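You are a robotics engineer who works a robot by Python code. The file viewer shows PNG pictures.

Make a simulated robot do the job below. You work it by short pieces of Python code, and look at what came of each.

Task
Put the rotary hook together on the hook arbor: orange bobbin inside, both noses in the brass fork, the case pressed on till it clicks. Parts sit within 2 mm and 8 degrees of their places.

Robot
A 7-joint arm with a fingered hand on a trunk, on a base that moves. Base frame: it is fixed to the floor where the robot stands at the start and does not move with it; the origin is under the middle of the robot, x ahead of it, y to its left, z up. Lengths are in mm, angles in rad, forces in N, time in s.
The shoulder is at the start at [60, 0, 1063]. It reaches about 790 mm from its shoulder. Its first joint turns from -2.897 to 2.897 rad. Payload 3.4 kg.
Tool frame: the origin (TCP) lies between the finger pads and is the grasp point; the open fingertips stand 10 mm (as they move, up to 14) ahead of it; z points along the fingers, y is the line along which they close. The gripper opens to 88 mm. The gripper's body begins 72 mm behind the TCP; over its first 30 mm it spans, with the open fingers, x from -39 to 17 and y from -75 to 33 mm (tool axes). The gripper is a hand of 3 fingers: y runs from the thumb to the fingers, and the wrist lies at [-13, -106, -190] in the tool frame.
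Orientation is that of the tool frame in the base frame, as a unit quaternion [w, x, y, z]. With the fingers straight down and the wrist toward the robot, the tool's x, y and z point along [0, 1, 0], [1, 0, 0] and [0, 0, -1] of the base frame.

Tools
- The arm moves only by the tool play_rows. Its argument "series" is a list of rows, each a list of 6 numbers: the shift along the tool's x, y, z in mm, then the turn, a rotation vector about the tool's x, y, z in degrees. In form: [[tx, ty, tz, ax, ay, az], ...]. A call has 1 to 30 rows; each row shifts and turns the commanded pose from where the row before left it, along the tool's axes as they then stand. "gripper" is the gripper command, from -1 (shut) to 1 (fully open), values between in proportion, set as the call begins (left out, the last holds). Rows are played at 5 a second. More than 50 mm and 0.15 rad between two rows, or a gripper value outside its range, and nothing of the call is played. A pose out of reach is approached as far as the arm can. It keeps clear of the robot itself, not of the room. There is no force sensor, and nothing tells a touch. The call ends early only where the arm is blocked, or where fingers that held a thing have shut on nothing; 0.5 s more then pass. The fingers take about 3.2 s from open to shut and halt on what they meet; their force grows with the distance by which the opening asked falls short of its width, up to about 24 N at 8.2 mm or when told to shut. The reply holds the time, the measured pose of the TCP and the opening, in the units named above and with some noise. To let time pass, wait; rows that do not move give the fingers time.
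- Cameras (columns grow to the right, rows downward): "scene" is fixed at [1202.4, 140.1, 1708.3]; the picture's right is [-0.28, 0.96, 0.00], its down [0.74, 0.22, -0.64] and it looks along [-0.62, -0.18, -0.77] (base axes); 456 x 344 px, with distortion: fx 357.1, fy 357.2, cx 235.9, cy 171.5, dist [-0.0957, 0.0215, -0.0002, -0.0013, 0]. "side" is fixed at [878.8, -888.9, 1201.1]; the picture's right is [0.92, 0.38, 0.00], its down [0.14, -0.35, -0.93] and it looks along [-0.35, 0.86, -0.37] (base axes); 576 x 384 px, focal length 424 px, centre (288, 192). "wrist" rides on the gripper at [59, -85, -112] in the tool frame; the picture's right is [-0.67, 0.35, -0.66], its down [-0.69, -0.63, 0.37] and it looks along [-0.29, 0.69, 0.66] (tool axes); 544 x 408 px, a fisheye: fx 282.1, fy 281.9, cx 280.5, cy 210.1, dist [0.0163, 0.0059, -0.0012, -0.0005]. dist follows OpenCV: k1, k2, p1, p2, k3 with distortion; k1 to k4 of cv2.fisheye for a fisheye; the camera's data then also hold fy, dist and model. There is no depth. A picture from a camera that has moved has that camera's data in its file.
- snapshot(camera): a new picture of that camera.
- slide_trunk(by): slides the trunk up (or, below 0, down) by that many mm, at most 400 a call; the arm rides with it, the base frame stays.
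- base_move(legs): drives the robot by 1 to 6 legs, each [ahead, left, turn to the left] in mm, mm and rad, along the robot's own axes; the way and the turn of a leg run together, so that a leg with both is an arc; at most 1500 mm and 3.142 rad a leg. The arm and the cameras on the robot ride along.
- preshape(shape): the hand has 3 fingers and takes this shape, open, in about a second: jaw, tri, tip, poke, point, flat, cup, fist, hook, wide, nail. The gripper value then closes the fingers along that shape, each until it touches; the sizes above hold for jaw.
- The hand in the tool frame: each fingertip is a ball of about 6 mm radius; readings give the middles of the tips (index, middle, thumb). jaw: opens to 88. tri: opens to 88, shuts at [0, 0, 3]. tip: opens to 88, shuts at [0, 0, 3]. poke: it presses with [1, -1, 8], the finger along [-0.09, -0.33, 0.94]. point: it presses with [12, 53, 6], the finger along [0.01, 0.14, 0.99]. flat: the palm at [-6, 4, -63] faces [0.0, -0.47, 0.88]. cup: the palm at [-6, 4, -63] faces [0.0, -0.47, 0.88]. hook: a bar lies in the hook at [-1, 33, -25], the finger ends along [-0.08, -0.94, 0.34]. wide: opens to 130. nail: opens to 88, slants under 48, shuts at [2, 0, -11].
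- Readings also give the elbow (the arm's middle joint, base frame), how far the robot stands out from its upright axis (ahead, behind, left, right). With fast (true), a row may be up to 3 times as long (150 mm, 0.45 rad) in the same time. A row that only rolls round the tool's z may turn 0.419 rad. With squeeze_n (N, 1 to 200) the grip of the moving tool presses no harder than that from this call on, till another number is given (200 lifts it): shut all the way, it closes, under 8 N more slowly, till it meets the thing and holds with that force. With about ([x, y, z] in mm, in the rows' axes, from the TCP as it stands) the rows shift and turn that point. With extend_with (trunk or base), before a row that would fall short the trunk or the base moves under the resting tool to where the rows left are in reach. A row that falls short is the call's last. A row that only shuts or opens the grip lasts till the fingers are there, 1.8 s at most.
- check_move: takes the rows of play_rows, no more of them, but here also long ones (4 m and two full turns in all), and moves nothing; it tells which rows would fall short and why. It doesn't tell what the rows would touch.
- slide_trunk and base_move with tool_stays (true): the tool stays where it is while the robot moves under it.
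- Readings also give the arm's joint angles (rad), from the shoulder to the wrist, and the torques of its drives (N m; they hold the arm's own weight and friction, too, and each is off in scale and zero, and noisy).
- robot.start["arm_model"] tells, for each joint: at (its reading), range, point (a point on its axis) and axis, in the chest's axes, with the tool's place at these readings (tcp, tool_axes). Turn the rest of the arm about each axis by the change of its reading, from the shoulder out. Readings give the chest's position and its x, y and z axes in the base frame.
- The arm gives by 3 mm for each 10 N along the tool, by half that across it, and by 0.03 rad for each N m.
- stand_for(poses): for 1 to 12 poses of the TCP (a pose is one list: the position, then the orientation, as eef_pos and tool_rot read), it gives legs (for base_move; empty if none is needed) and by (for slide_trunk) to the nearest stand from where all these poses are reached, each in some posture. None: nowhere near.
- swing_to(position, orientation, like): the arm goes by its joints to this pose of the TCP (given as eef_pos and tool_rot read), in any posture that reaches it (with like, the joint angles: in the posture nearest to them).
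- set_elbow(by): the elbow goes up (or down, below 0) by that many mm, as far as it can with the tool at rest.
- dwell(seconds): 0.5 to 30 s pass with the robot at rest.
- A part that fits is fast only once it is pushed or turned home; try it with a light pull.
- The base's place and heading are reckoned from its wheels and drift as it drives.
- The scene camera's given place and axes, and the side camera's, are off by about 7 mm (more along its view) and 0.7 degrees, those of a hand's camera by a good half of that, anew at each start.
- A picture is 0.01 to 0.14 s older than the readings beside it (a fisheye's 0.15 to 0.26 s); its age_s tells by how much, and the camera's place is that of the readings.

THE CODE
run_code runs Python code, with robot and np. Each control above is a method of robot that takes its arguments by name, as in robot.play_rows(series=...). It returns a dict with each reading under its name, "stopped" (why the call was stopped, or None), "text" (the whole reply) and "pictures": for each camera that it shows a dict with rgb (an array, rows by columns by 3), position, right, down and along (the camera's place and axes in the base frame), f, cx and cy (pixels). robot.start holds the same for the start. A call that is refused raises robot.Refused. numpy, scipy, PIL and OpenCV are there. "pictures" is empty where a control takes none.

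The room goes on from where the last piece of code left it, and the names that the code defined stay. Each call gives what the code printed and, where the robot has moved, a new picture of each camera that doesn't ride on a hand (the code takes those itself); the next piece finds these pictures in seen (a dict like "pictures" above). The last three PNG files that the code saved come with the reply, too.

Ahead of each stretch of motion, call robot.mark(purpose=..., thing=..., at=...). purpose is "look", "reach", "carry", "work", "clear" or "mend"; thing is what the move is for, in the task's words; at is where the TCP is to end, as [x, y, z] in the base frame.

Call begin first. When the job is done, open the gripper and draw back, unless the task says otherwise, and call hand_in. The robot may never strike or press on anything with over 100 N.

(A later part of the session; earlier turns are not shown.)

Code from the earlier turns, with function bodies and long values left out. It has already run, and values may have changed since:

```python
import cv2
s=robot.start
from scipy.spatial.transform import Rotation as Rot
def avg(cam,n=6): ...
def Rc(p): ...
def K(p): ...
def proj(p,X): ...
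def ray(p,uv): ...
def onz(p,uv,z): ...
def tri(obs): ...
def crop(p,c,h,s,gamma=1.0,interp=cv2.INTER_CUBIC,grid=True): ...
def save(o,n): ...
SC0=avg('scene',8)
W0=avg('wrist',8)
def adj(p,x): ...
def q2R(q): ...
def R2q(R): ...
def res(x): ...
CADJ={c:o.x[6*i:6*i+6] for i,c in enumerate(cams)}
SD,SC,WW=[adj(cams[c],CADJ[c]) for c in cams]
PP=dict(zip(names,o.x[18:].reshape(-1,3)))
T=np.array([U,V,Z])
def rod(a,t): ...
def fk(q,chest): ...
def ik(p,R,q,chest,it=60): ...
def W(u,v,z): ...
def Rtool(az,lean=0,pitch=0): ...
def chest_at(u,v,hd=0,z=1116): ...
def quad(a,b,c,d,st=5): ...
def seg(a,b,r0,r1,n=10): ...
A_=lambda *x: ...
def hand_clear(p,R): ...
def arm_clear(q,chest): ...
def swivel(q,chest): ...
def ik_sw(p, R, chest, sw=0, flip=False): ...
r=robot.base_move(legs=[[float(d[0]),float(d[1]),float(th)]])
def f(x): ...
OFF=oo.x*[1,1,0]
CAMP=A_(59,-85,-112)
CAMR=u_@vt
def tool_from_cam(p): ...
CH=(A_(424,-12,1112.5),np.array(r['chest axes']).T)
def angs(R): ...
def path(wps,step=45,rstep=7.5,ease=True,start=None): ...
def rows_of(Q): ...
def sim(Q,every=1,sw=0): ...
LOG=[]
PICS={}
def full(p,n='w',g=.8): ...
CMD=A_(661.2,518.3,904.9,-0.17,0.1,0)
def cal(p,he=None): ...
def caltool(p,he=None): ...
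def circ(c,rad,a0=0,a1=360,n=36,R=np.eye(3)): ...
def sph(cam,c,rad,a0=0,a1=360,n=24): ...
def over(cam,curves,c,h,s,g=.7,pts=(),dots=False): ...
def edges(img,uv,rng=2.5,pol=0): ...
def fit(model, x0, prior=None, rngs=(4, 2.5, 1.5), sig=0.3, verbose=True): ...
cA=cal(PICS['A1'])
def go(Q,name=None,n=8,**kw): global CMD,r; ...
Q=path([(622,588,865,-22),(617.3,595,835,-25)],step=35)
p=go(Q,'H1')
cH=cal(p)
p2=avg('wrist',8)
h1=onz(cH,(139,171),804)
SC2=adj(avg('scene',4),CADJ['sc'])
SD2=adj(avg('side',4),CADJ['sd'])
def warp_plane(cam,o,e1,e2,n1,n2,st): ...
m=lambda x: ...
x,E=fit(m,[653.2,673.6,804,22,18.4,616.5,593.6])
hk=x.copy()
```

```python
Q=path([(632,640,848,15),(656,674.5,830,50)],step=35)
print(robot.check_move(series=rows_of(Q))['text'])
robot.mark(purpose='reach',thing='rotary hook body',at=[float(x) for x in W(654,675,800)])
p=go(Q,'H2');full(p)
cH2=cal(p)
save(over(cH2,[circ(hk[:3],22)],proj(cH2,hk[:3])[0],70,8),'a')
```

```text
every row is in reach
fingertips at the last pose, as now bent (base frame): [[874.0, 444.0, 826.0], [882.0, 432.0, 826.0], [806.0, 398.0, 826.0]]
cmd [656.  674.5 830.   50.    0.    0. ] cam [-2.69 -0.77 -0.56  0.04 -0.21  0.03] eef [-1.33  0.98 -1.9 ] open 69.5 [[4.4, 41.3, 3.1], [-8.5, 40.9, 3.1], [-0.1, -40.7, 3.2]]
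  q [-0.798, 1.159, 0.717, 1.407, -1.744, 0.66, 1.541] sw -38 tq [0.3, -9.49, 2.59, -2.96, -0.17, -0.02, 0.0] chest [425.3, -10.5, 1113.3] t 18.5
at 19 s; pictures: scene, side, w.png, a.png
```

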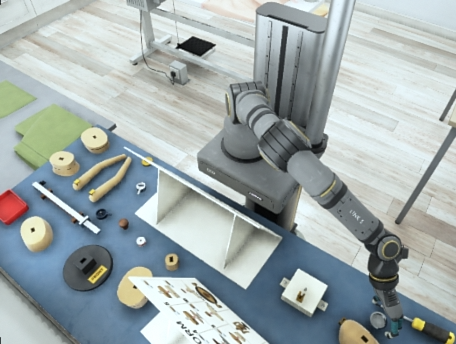

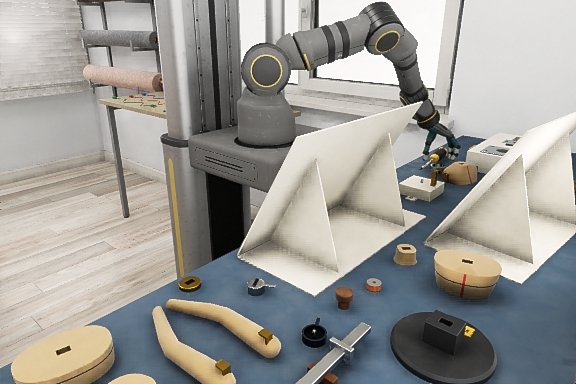

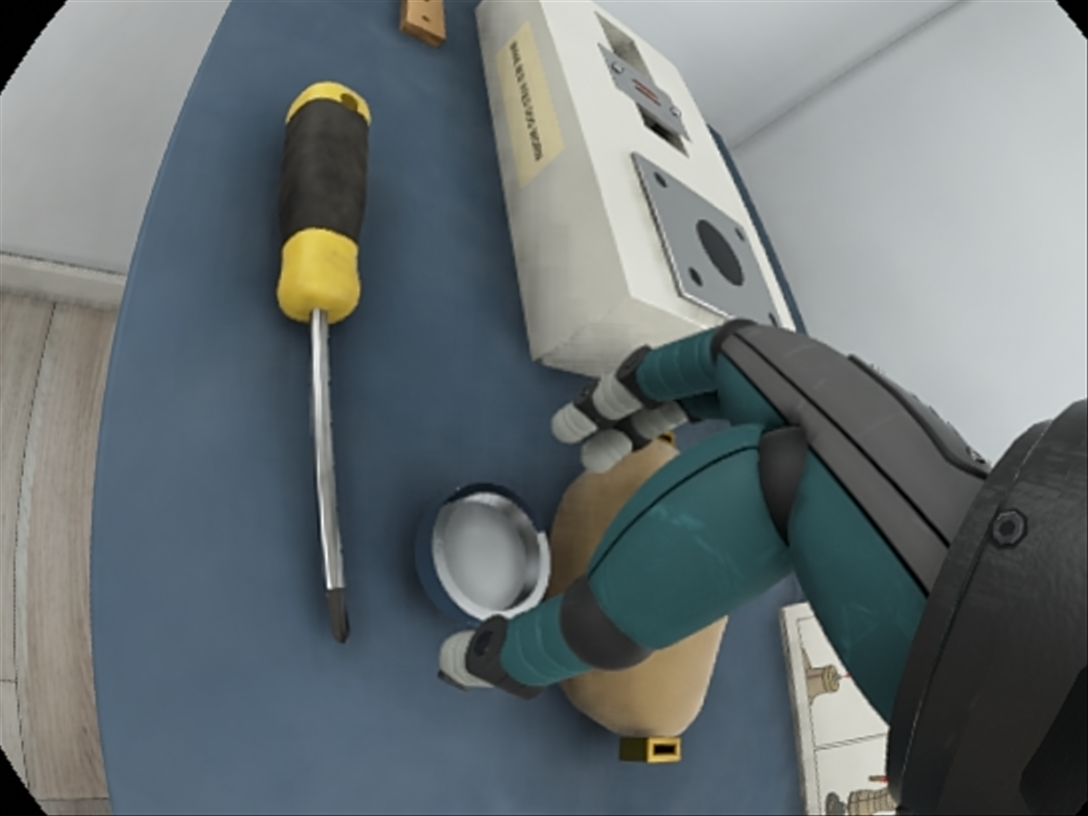

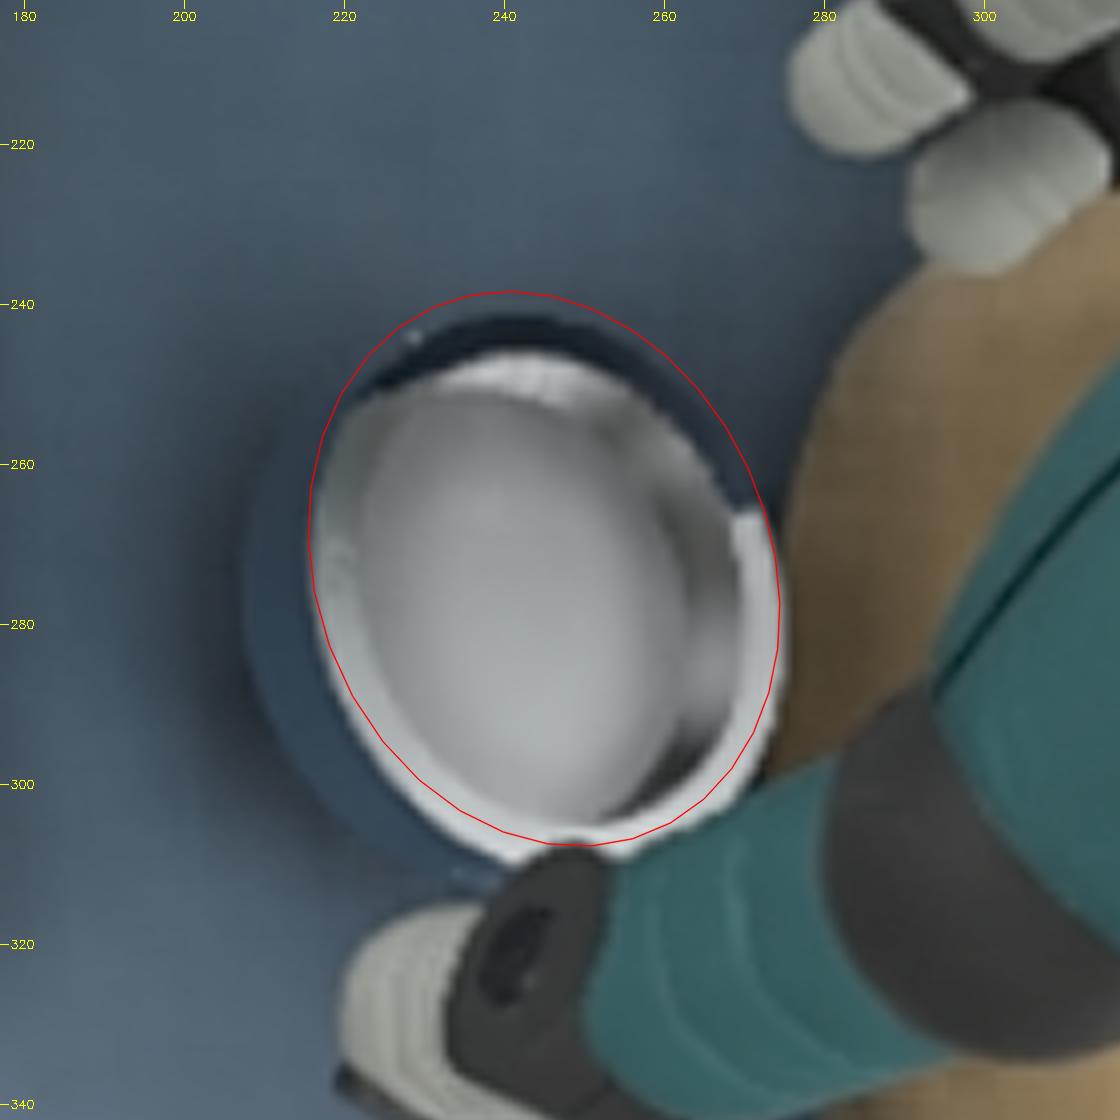

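```python
def plane_match(pa,pb,o,e1,e2,n1,n2,st=1.0,win=14,thr=0.8):
    ca,cb=cal(pa),cal(pb)
    A,_=warp_plane(ca,o,e1,e2,n1,n2,st);B,_=warp_plane(cb,o,e1,e2,n1,n2,st)
    ga,gb=[cv2.GaussianBlur(x.mean(2),(0,0),1.0) for x in (A,B)]
    f=cv2.goodFeaturesToTrack(ga,200,0.03,14,blockSize=9).reshape(-1,2).astype(int);out=[];S=12
    for x,y in f:
        if min(x,y)<win+S or x>=n1-win-S or y>=n2-win-S: continue
        ta=ga[y-win:y+win+1,x-win:x+win+1];tb=gb[y-win-S:y+win+S+1,x-win-S:x+win+S+1]
        if ta.min()<3 or tb[S:-S,S:-S].min()<3: continue
        c=cv2.matchTemplate(tb,ta,cv2.TM_CCOEFF_NORMED);j,i=np.unravel_index(c.argmax(),c.shape)
        if c.max()<thr or min(i,j)==0 or max(i,j)==2*S: continue
        dx=.5*(c[j,i-1]-c[j,i+1])/(c[j,i-1]-2*c[j,i]+c[j,i+1]);dy=.5*(c[j-1,i]-c[j+1,i])/(c[j-1,i]-2*c[j,i]+c[j+1,i])
        out.append((proj(ca,o+st*(x*e1+y*e2))[0],proj(cb,o+st*((x+i-S+dx)*e1+(y+j-S+dy)*e2))[0]))
    return out,np.hstack([A,B]).clip(0,255).astype(np.uint8)
bl=A_(877.6,630,781);br=T@(onz(SD,(424.5,243),783)+OFF);br[2]=781;tr=T@(PP['card2_tr']+OFF)-[0,0,2]
e1=(br-bl)/np.linalg.norm(br-bl);e2=(br-tr);e2-=e1*(e1@e2);L2=np.linalg.norm(e2);e2/=L2
C2=(bl-e2*L2,e1,e2,430,310);print(br,tr,L2)
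mm,im=plane_match(PICS['A1'],PICS['H1'],*C2,thr=.88);print(len(mm));save(im,'a')
fe={'brass':(711.8,596,806),'driver':(611.7,652,785),'box':(709.5,762.5,778)}
save(np.vstack([np.hstack([crop(c,proj(c,X)[0],20,10,.7) for X in fe.values()]) for c in (cA,cH,cH2)]),'b')
```

```text
[825.25 223.57 781.  ] [ 973.12  200.19 1043.02] 301.7424803228058
50
at 19 s; pictures: a.png, b.png
```

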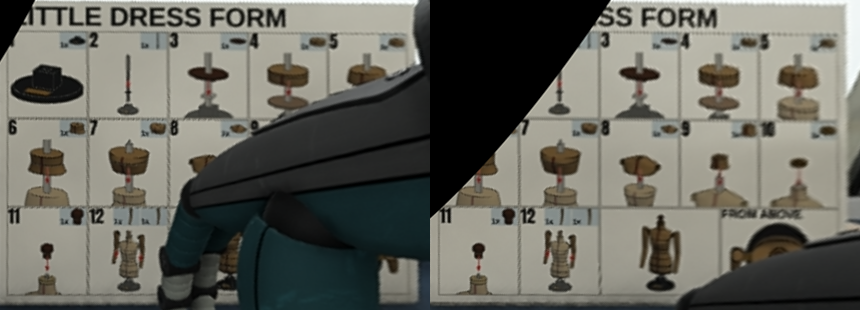

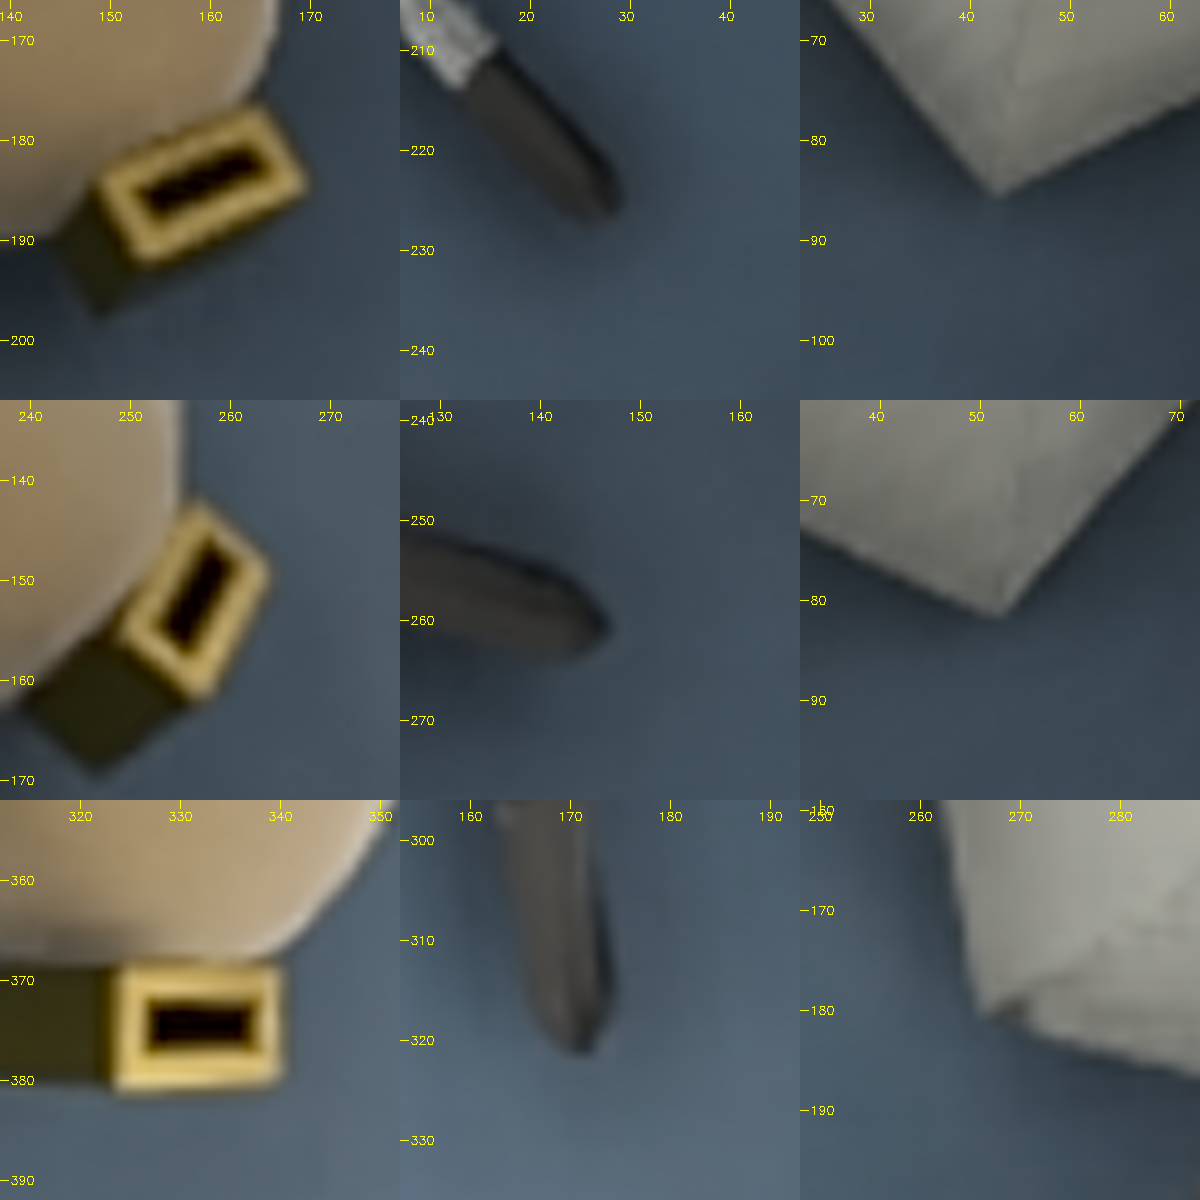

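```python
TRK=[({'A1':a,'H1':b},0.3) for a,b in mm]
TRK+=[({'A1':(158.9,184.1),'H1':(256.8,152.0),'H2':(332.0,374.5)},0.2),({'A1':(42.8,85.3),'H1':(52,81.6),'H2':(266.8,180.7)},0.6)]
def trk_res(cs):
    rs=[]
    for t,sg in TRK:
        A=np.zeros((3,3));b=np.zeros(3);L=[]
        for k,uv in t.items():
            key=(float(uv[0]),float(uv[1]))
            if key not in RAYC: RAYC[key]=Rc(cs[k])@ray(cs[k],uv)
            c=cs[k];d=RAYC[key]@np.array([c['right'],c['down'],c['along']]);M=np.eye(3)-np.outer(d,d);A+=M;b+=M@c['position'];L.append((M,c['position']))
        X=np.linalg.solve(A,b)
        for M,o in L: rs.append(M@(X-o)/np.linalg.norm(X-o)*282/sg)
    return np.concatenate(rs)
RAYC={}
def tipcurves(he,rad=6.0):
    ct=caltool(PICS['H2'],he);ft=PICS['H2']['r']['fingertips'];c0=caltool(W0,he);f0=s['fingertips']
    return [(ct,sph(ct,ft[0],rad,70,220)),(ct,sph(ct,ft[1],rad,60,200)),(ct,sph(ct,ft[2],rad,170,270)),(c0,sph(c0,f0[0],rad,90,200)),(c0,sph(c0,f0[1],rad,90,200)),(c0,sph(c0,f0[2],rad,160,230))]
def m(x):
    he=x[:6];a,b,c=[cal(PICS[k],he) for k in('A1','H1','H2')];C=x[6:9]
    return [(b,circ(C,x[9],-185,10)),(b,circ(C,x[10],-100,10)),(c,circ(C,x[9],-70,10)),(c,circ(C,x[9],170,230)),(c,circ(C,x[10],-80,10))]+tipcurves(he,x[11])
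pr=lambda x:np.r_[x[:3]/3,x[3:6]/0.005,(x[11]-6)/0.3,trk_res({k:cal(PICS[k],x[:6]) for k in PICS})]
x,E=fit(m,np.r_[np.zeros(6),655,673,802,22,18.4,6],pr,rngs=(5,2.5,1.5));print(x[3:6]*57.3,np.sqrt(np.mean(pr(x)[7:]**2)),pr(x)[-18:])
HE=x[:6].copy();hk=x[6:].copy()
cH2=cal(PICS['H2']);ct=caltool(PICS['H2'])
save(np.hstack([over(cH2,[circ(hk[:3],hk[3]),circ(hk[:3],hk[4]),circ(hk[:3]-[0,0,11],hk[3])],(250,275),(50,80),7),over(ct,[sph(ct,c,6) for c in PICS['H2']['r']['fingertips']],(262,275),(60,80),7)]),'a')
cs={k:cal(PICS[k]) for k in PICS}
print([tri([(cs[k],uv) for k,uv in t.items()]) for t,_ in TRK[-2:]])
```

```text
fit [ -2.42   0.33  -0.9   -0.     0.01  -0.01 658.38 673.22 800.15  22.19
  18.35   6.27] 
 sd [0.18 0.14 0.36 0.   0.   0.   0.46 0.12 0.63 0.12 0.11 0.08] rms px [0.58, 0.2, 0.31, 0.19, 0.24, 0.94, 0.5, 0.2, 0.94, 0.25, 0.34]
[-0.14  0.47 -0.75] 0.564055103731442 [-3.75 -3.58 -2.83  0.57  0.76  0.14  3.85  3.44  3.21 -0.41 -1.6  -1.5
  0.07  0.09  0.11  0.47  2.01  1.87]
[(array([711.  , 597.58, 809.14]), [array([-0.15,  1.21]), array([-0.1 , -0.17]), array([ 0.92, -0.91])]), (array([706.7 , 762.27, 781.06]), [array([0.23, 1.5 ]), array([-0.02, -0.11]), array([ 0.74, -1.5 ])])]
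at 19 s; pictures: a.png
```

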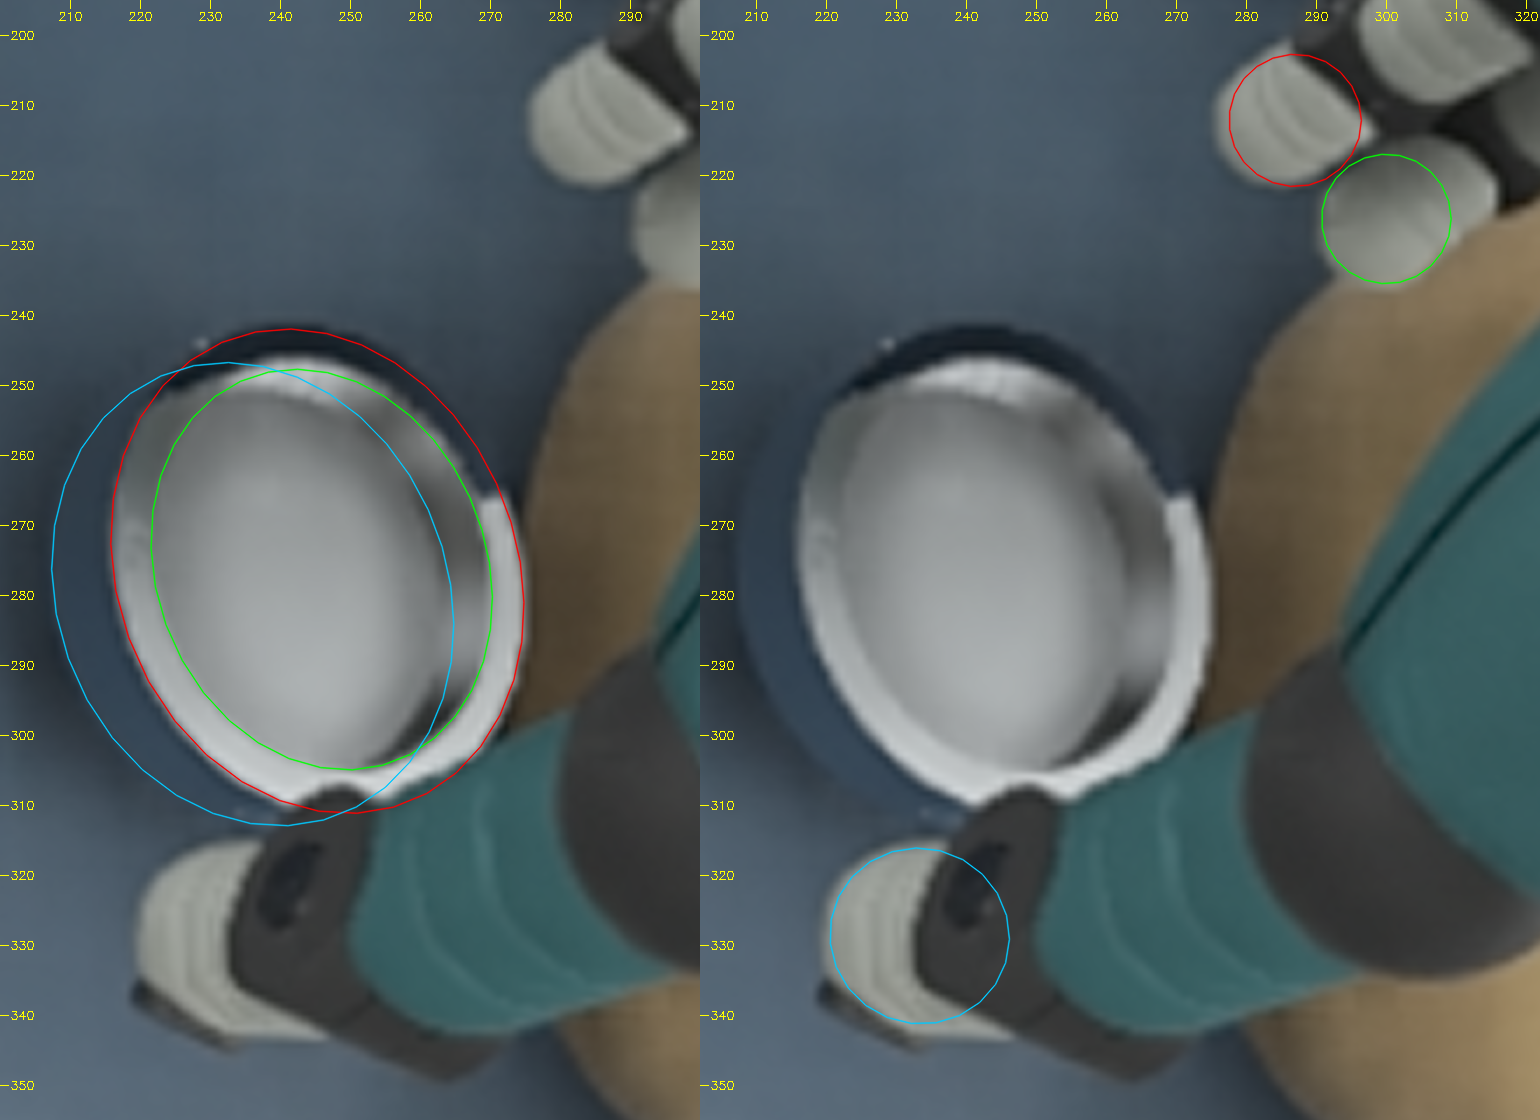

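```python
def rd(p):
    if '_m' not in p:
        pc,Rc_=tool_from_cam(p);pe,Re=np.array(p['r']['eef_pos']),q2R(p['r']['tool_rot'])
        p['_m']=(T@(pc+pe)/2,T@Rot.from_matrix([Rc_,Re]).mean().as_matrix())
    return p['_m']
def rv(v):
    t=np.linalg.norm(v);return np.eye(3) if t<1e-14 else rod(v/t,t)
def tpose(p,d=None):
    d=p.get('d',np.zeros(6)) if d is None else d
    pt,Rt=rd(p);return pt+d[:3],rv(d[3:])@Rt
def cal(p,he=None,d=None):
    he=HE if he is None else he
    pt,Rt=tpose(p,d);q={k:p[k] for k in('f','fy','cx','cy','dist','model','rgb')}
    q['position']=pt+Rt@(CAMP+he[:3]);q['right'],q['down'],q['along']=CAMR@rv(he[3:]).T@Rt.T
    return q
DS=A_(.6,.6,.6,.002,.002,.002)
def tipcurves(he,rad=6.0):
    ct=caltool(PICS['H2'],he);ft=PICS['H2']['r']['fingertips'];c0=caltool(W0,he);f0=s['fingertips']
    return [(ct,sph(ct,ft[0],rad,70,220,8)),(ct,sph(ct,ft[1],rad,60,200,8)),(ct,sph(ct,ft[2],rad,170,270,8)),(c0,sph(c0,f0[0],rad,90,200,8)),(c0,sph(c0,f0[1],rad,90,200,8)),(c0,sph(c0,f0[2],rad,160,230,8))]
ks=['A1','H1','H2']
def cams_(x): return {k:cal(PICS[k],x[:6],x[12+6*i:18+6*i]) for i,k in enumerate(ks)}
def m(x):
    cs=cams_(x);b,c=cs['H1'],cs['H2'];C=x[6:9]
    return [(b,circ(C,x[9],-185,10)),(b,circ(C,x[10],-100,10,15)),(c,circ(C,x[9],-70,10,15)),(c,circ(C,x[9],170,230,15)),(c,circ(C,x[10],-80,10,15))]+tipcurves(x[:6],x[11])
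pr=lambda x:np.r_[x[:3]/3,x[3:6]/0.005,(x[11]-6)/0.3,(x[12:].reshape(-1,6)/DS).ravel(),trk_res(cams_(x))]
x,E=fit(m,np.r_[np.zeros(6),655,673,802,22,18.4,6,np.zeros(18)],pr,rngs=(5,2.5,1.5));print(x[3:6]*57.3,pr(x)[7:25],pr(x)[-18:])
HE=x[:6].copy();hk=x[6:11].copy()
for i,k in enumerate(ks): PICS[k]['d']=x[12+6*i:18+6*i].copy();print(k,tpose(PICS[k])[0]-PICS[k]['cmd'][:3])
cH2=cal(PICS['H2']);ct=caltool(PICS['H2'])
save(np.hstack([over(cH2,[circ(hk[:3],hk[3]),circ(hk[:3],hk[4]),circ(hk[:3]-[0,0,11],hk[3])],(250,275),(50,80),7),over(ct,[sph(ct,c,6) for c in PICS['H2']['r']['fingertips']],(262,275),(60,80),7)]),'a')
cs={k:cal(PICS[k]) for k in PICS}
print([tri([(cs[k],uv) for k,uv in t.items()]) for t,_ in TRK[-2:]])
pt,Rt=tpose(PICS['H2']);print('hook in tool',Rt.T@(hk[:3]-pt))
```

```text
fit [ -0.53   1.02   0.2    0.    -0.01  -0.01 657.06 672.98 802.21  21.88
  18.11   6.34  -0.06   0.07  -0.05   0.     0.     0.     0.76   0.17
  -0.1   -0.     0.    -0.    -0.56  -0.26   0.15   0.    -0.    -0.  ] 
 sd [0.48 0.41 0.65 0.   0.   0.   1.12 0.51 1.65 0.24 0.2  0.15 0.52 0.56
 0.54 0.   0.   0.   0.6  0.54 0.52 0.   0.   0.   0.63 0.49 0.56 0.
 0.   0.  ] rms px [0.14, 0.1, 0.34, 0.12, 0.21, 0.83, 0.6, 0.21, 0.73, 0.39, 0.36]
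[ 0.04 -0.45 -0.55] [-0.11  0.12 -0.08  0.12  0.19  0.26  1.26  0.29 -0.17 -0.3   0.08 -0.15
 -0.93 -0.43  0.26  0.14 -0.24 -0.24] [-0.02 -0.01 -0.01  0.27 -0.09  0.35 -0.26  0.11 -0.35 -0.18  0.12 -0.01
  0.32  0.33  0.42 -0.06 -0.46 -0.39]
A1 [ 0.41  0.69 -0.87]
H1 [-1.98  1.56 -1.23]
H2 [-2.56 -0.16 -1.07]
[(array([711.6 , 596.95, 808.4 ]), [array([-0.  ,  0.01]), array([ 0.06, -0.07]), array([-0.1 , -0.01])]), (array([707.25, 760.45, 779.09]), [array([-0.14,  0.01]), array([-0.04, -0.42]), array([-0.14,  0.34])])]
hook in tool [-3.74  1.24 26.71]
at 19 s; pictures: a.png
```

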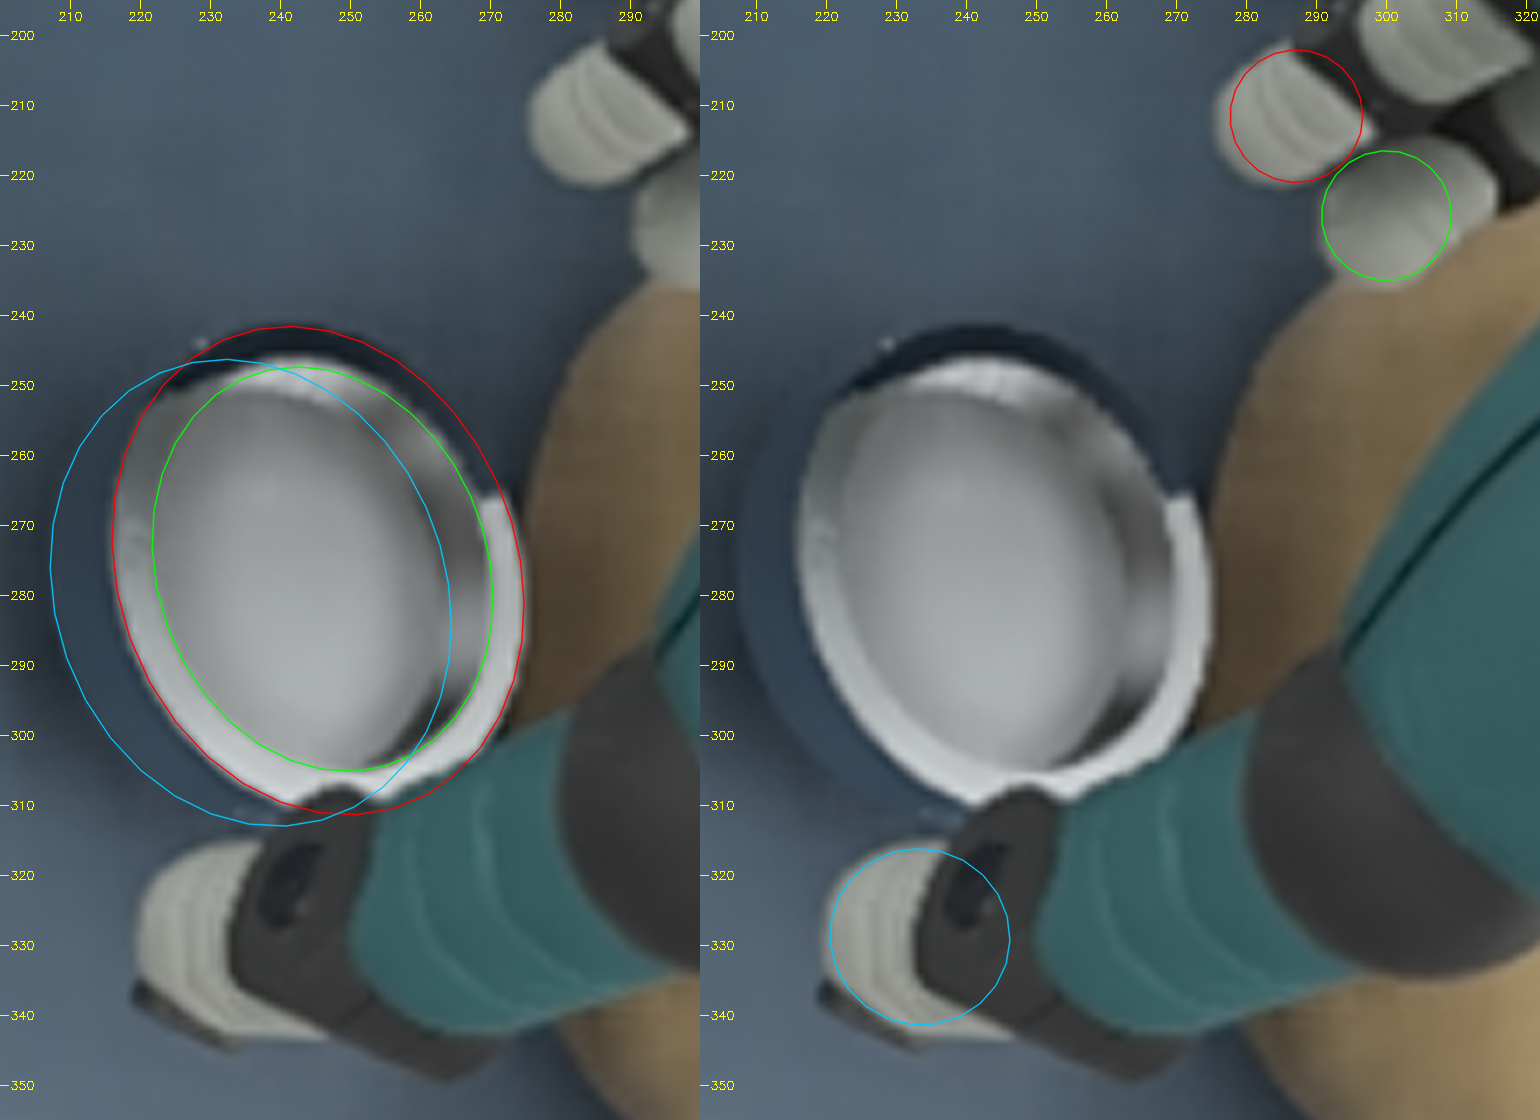

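```python
def rel(dx=0,dy=0,dz=0,daz=0):
    c=CMD.copy();c[:3]+=T@Rtool(*CMD[3:])@A_(dx,dy,dz);c[3]+=daz;return c
p=go(path([rel(-2.2,0.9,27.8)],step=12),'H3',gripper=0.3)
def show_tool(p,curves=(),c=(262,272),h=(70,80),s_=7,g=.7,pts=()):
    ct=caltool(p);return over(ct,list(curves)+[sph(ct,x,6) for x in p['r']['fingertips']],c,h,s_,g,pts)
pt,Rt=tpose(p);ht=Rt.T@(hk[:3]-pt);print(ht)
save(show_tool(p,[circ(ht,hk[3]),circ(ht,hk[4]),circ(ht+[0,0,11],hk[3])]),'a')
```

```text
cmd [658.26 673.78 802.2   50.     0.     0.  ] cam [-0.77  1.49  0.4   0.04 -0.21  0.06] eef [-0.96  2.95 -2.8 ] open 57.9 [[4.6, 33.9, 2.9], [-8.5, 34.6, 2.6], [0.3, -35.9, 3.6]]
  q [-0.812, 1.237, 0.7, 1.358, -1.808, 0.644, 1.576] sw -39 tq [0.39, -9.66, 2.54, -2.8, -0.13, -0.02, -0.05] chest [425.3, -10.5, 1112.9] t 20.4
[-1.67 -2.53 -1.2 ]
at 20 s; pictures: scene, side, a.png
```

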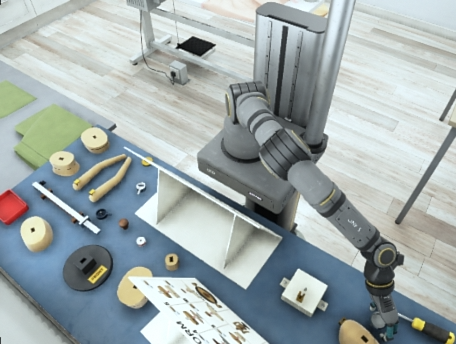

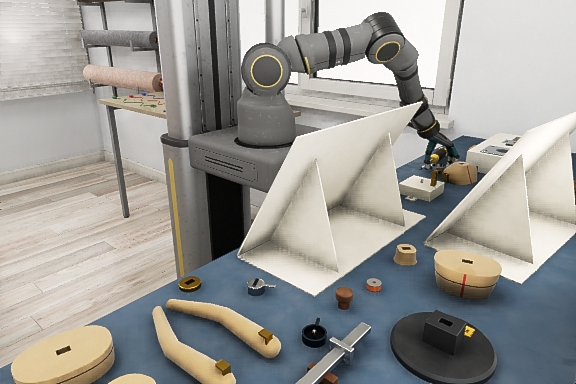

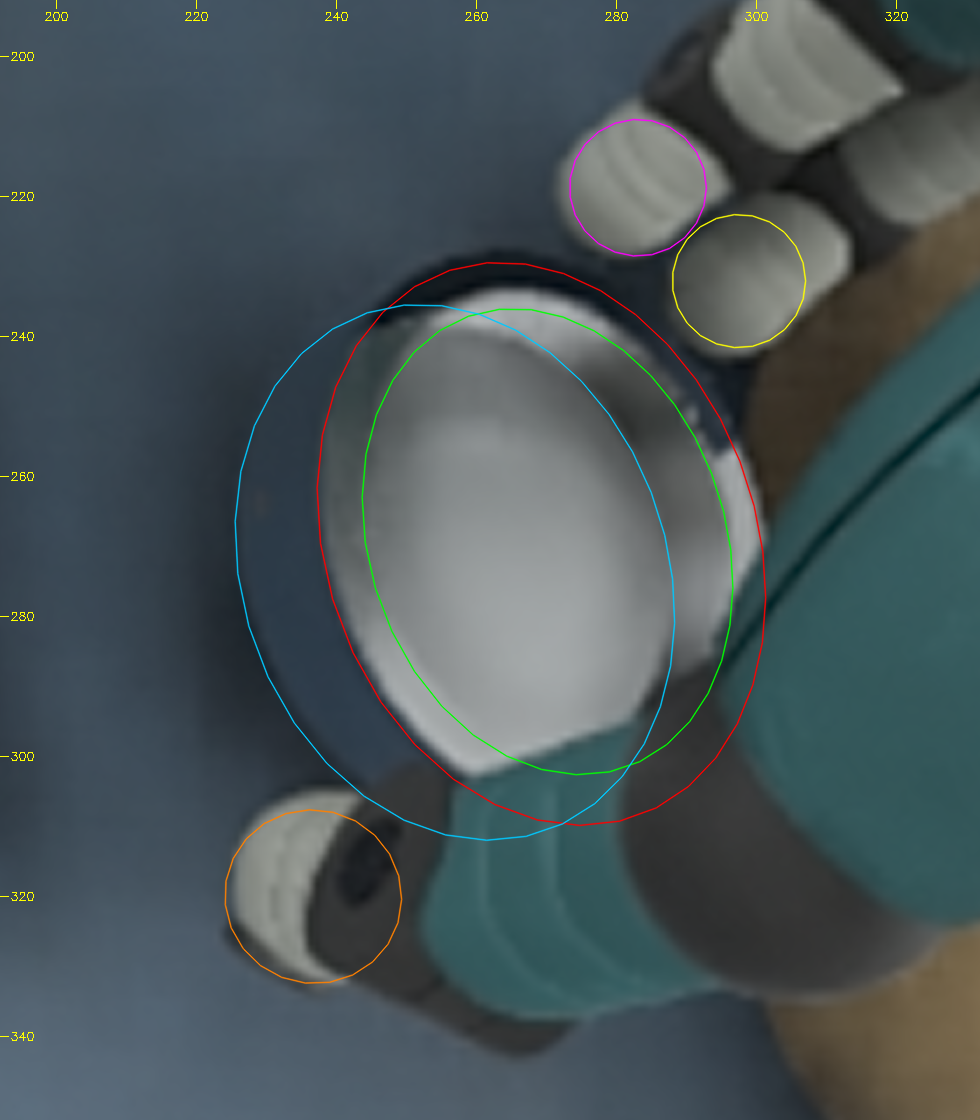

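```python
p=go([rel(0,0,0.8),rel(0,0,0.8),rel(0,0,0.8),rel(0,0,0.8),rel(0,0,0.8)],'H4',gripper=-1,squeeze_n=12)
pt,Rt=tpose(p);ht=Rt.T@(hk[:3]-pt);print(ht)
save(np.hstack([show_tool(p,[circ(ht,hk[3]),circ(ht,hk[4]),circ(ht+[0,0,11],hk[3])],s_=6),crop(p,(262,272),(70,80),6,.6)]),'a')
```

```text
cmd [658.26 673.78 801.4   50.     0.     0.  ] cam [-0.56  1.65  0.75  0.05 -0.22  0.02] eef [-0.71  3.15 -2.4 ] open 36.0 [[4.9, 22.9, 2.6], [-8.5, 22.9, 4.1], [1.0, -26.7, 3.3]]
  q [-0.812, 1.239, 0.7, 1.356, -1.81, 0.644, 1.576] sw -39 tq [0.41, -9.06, 2.3, -2.42, -0.08, 0.1, -0.04] chest [425.3, -10.5, 1113.0] t 23.0
[-1.61 -2.81 -1.63]
at 23 s; pictures: scene, side, a.png
```

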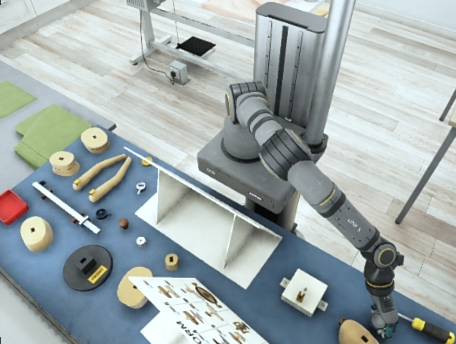

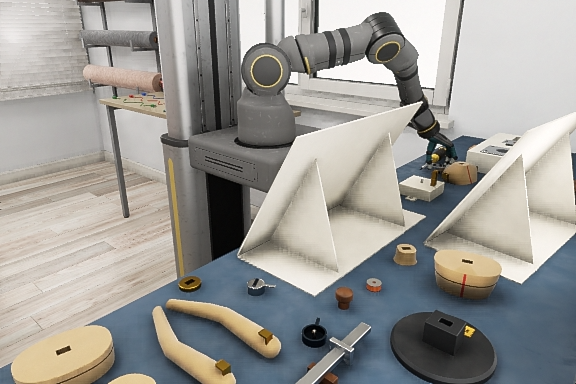

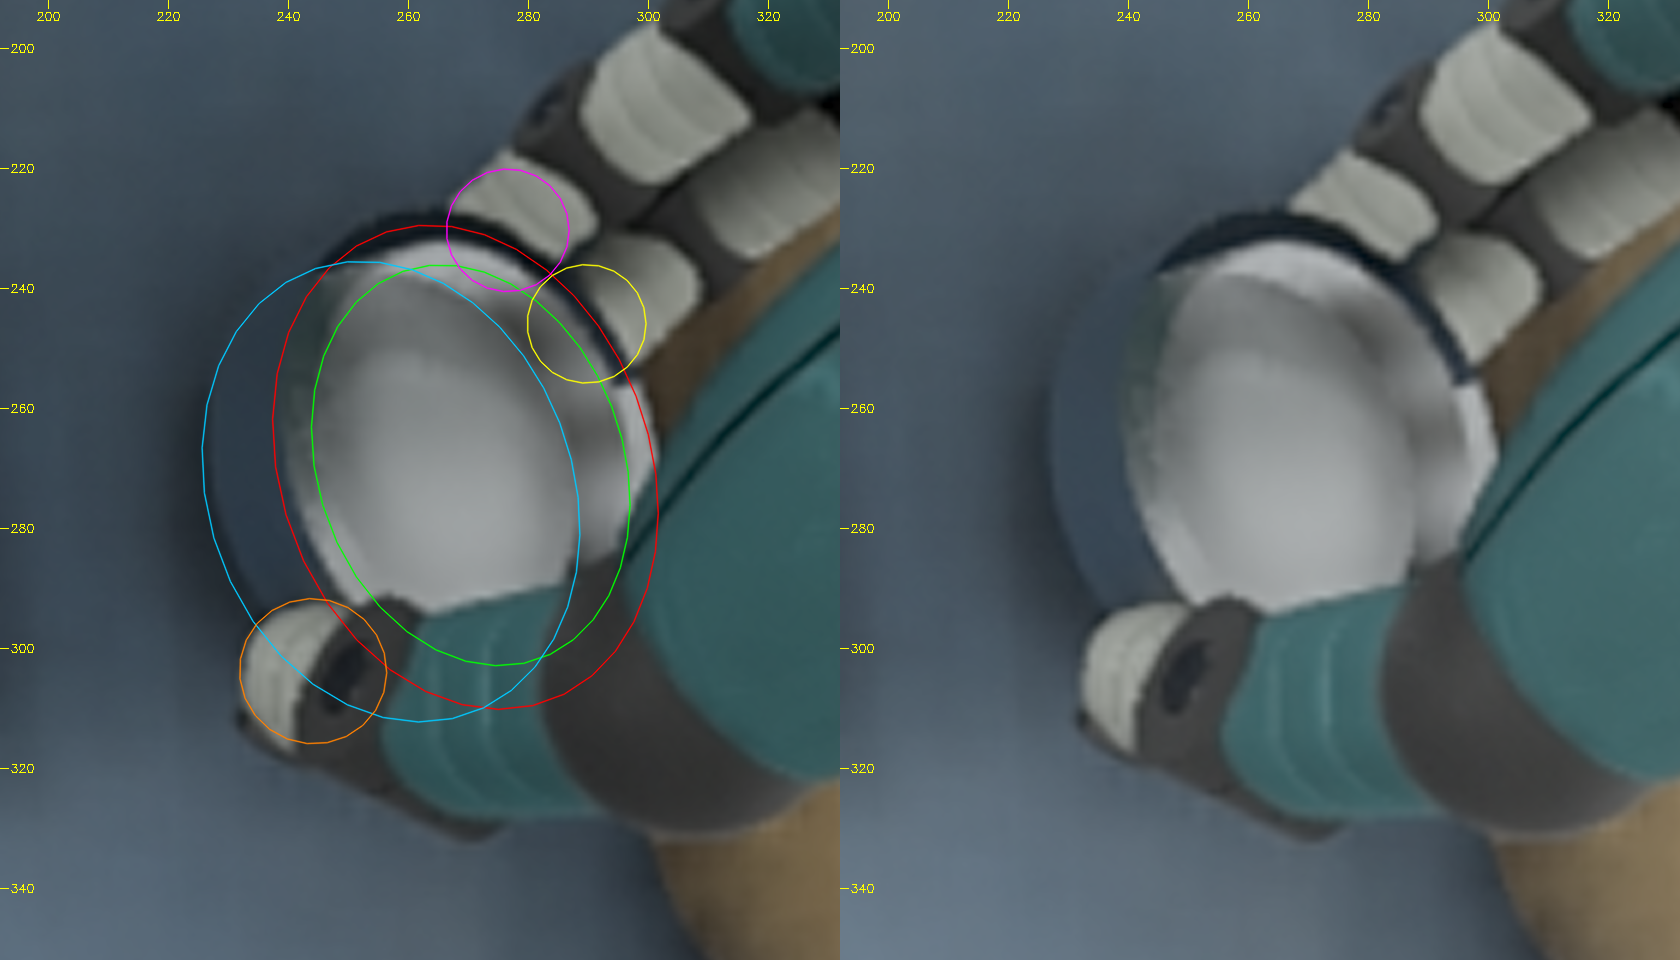

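```python
Q=path([(658,673,830,50),(668,610,890,15),(690,510,900,-45),(695,482,882,-65)],step=35)
sim(Q,3,-40);print(robot.check_move(series=rows_of(Q))['text'])
robot.mark(purpose='carry',thing='rotary hook body',at=[float(x) for x in W(694,481,832)])
p=go(Q,'A2');full(p)
save(np.hstack([show_tool(p,[circ(ht,hk[3]),circ(ht,hk[4]),circ(ht+[0,0,11],hk[3])],c=(240,280),h=(100,90),s_=6)]),'a')
save(np.hstack([crop(avg('scene',4),(305,285),40,8),crop(avg('side',4),(420,165),40,8)]),'b')
```

```text
0 [658. 674. 819.  50.   0.   0.] [-0.79  1.2   0.74  1.38 -1.78  0.67  1.53] ('fore', 103)
3 [663. 639. 877.  32.   0.   0.] [-0.72  1.04  0.83  1.54 -1.68  0.94  1.76] ('fore', 138)
6 [670. 601. 892.  10.   0.   0.] [-0.72  1.    0.86  1.57 -1.57  1.19  2.04] ('fing', 144)
9 [678. 562. 897. -13.   0.   0.] [-0.71  1.    0.87  1.56 -1.43  1.38  2.28] ('fing', 140)
12 [687. 525. 900. -35.   0.   0.] [-0.69  1.01  0.86  1.51 -1.27  1.53  2.52] ('fing', 142)
15 [693. 493. 891. -57.   0.   0.] [-0.66  1.05  0.83  1.45 -1.11  1.62  2.77] ('fing', 101)
17 [695. 482. 882. -65.   0.   0.] [-0.65  1.07  0.82  1.43 -1.05  1.63  2.86] ('fing', 90)
every row is in reach
fingertips at the last pose, as now bent (base frame): [[822.0, 201.0, 878.0], [808.0, 200.0, 878.0], [812.0, 251.0, 878.0]]
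cmd [695. 482. 882. -65.   0.   0.] cam [-2.   -0.07  0.82  0.17 -0.09  0.13] eef [-2.19  1.6  -0.4 ] open 35.3 [[4.9, 22.9, 2.6], [-10.5, 22.8, 3.6], [1.0, -26.7, 3.3]]
  q [-0.717, 1.012, 0.703, 1.443, -0.965, 1.567, 2.827] sw -33 tq [0.38, -9.08, 2.06, -2.83, -0.1, 0.65, -0.04] chest [426.0, -10.3, 1113.1] t 27.7
at 28 s; pictures: scene, side, w.png, a.png, b.png
```

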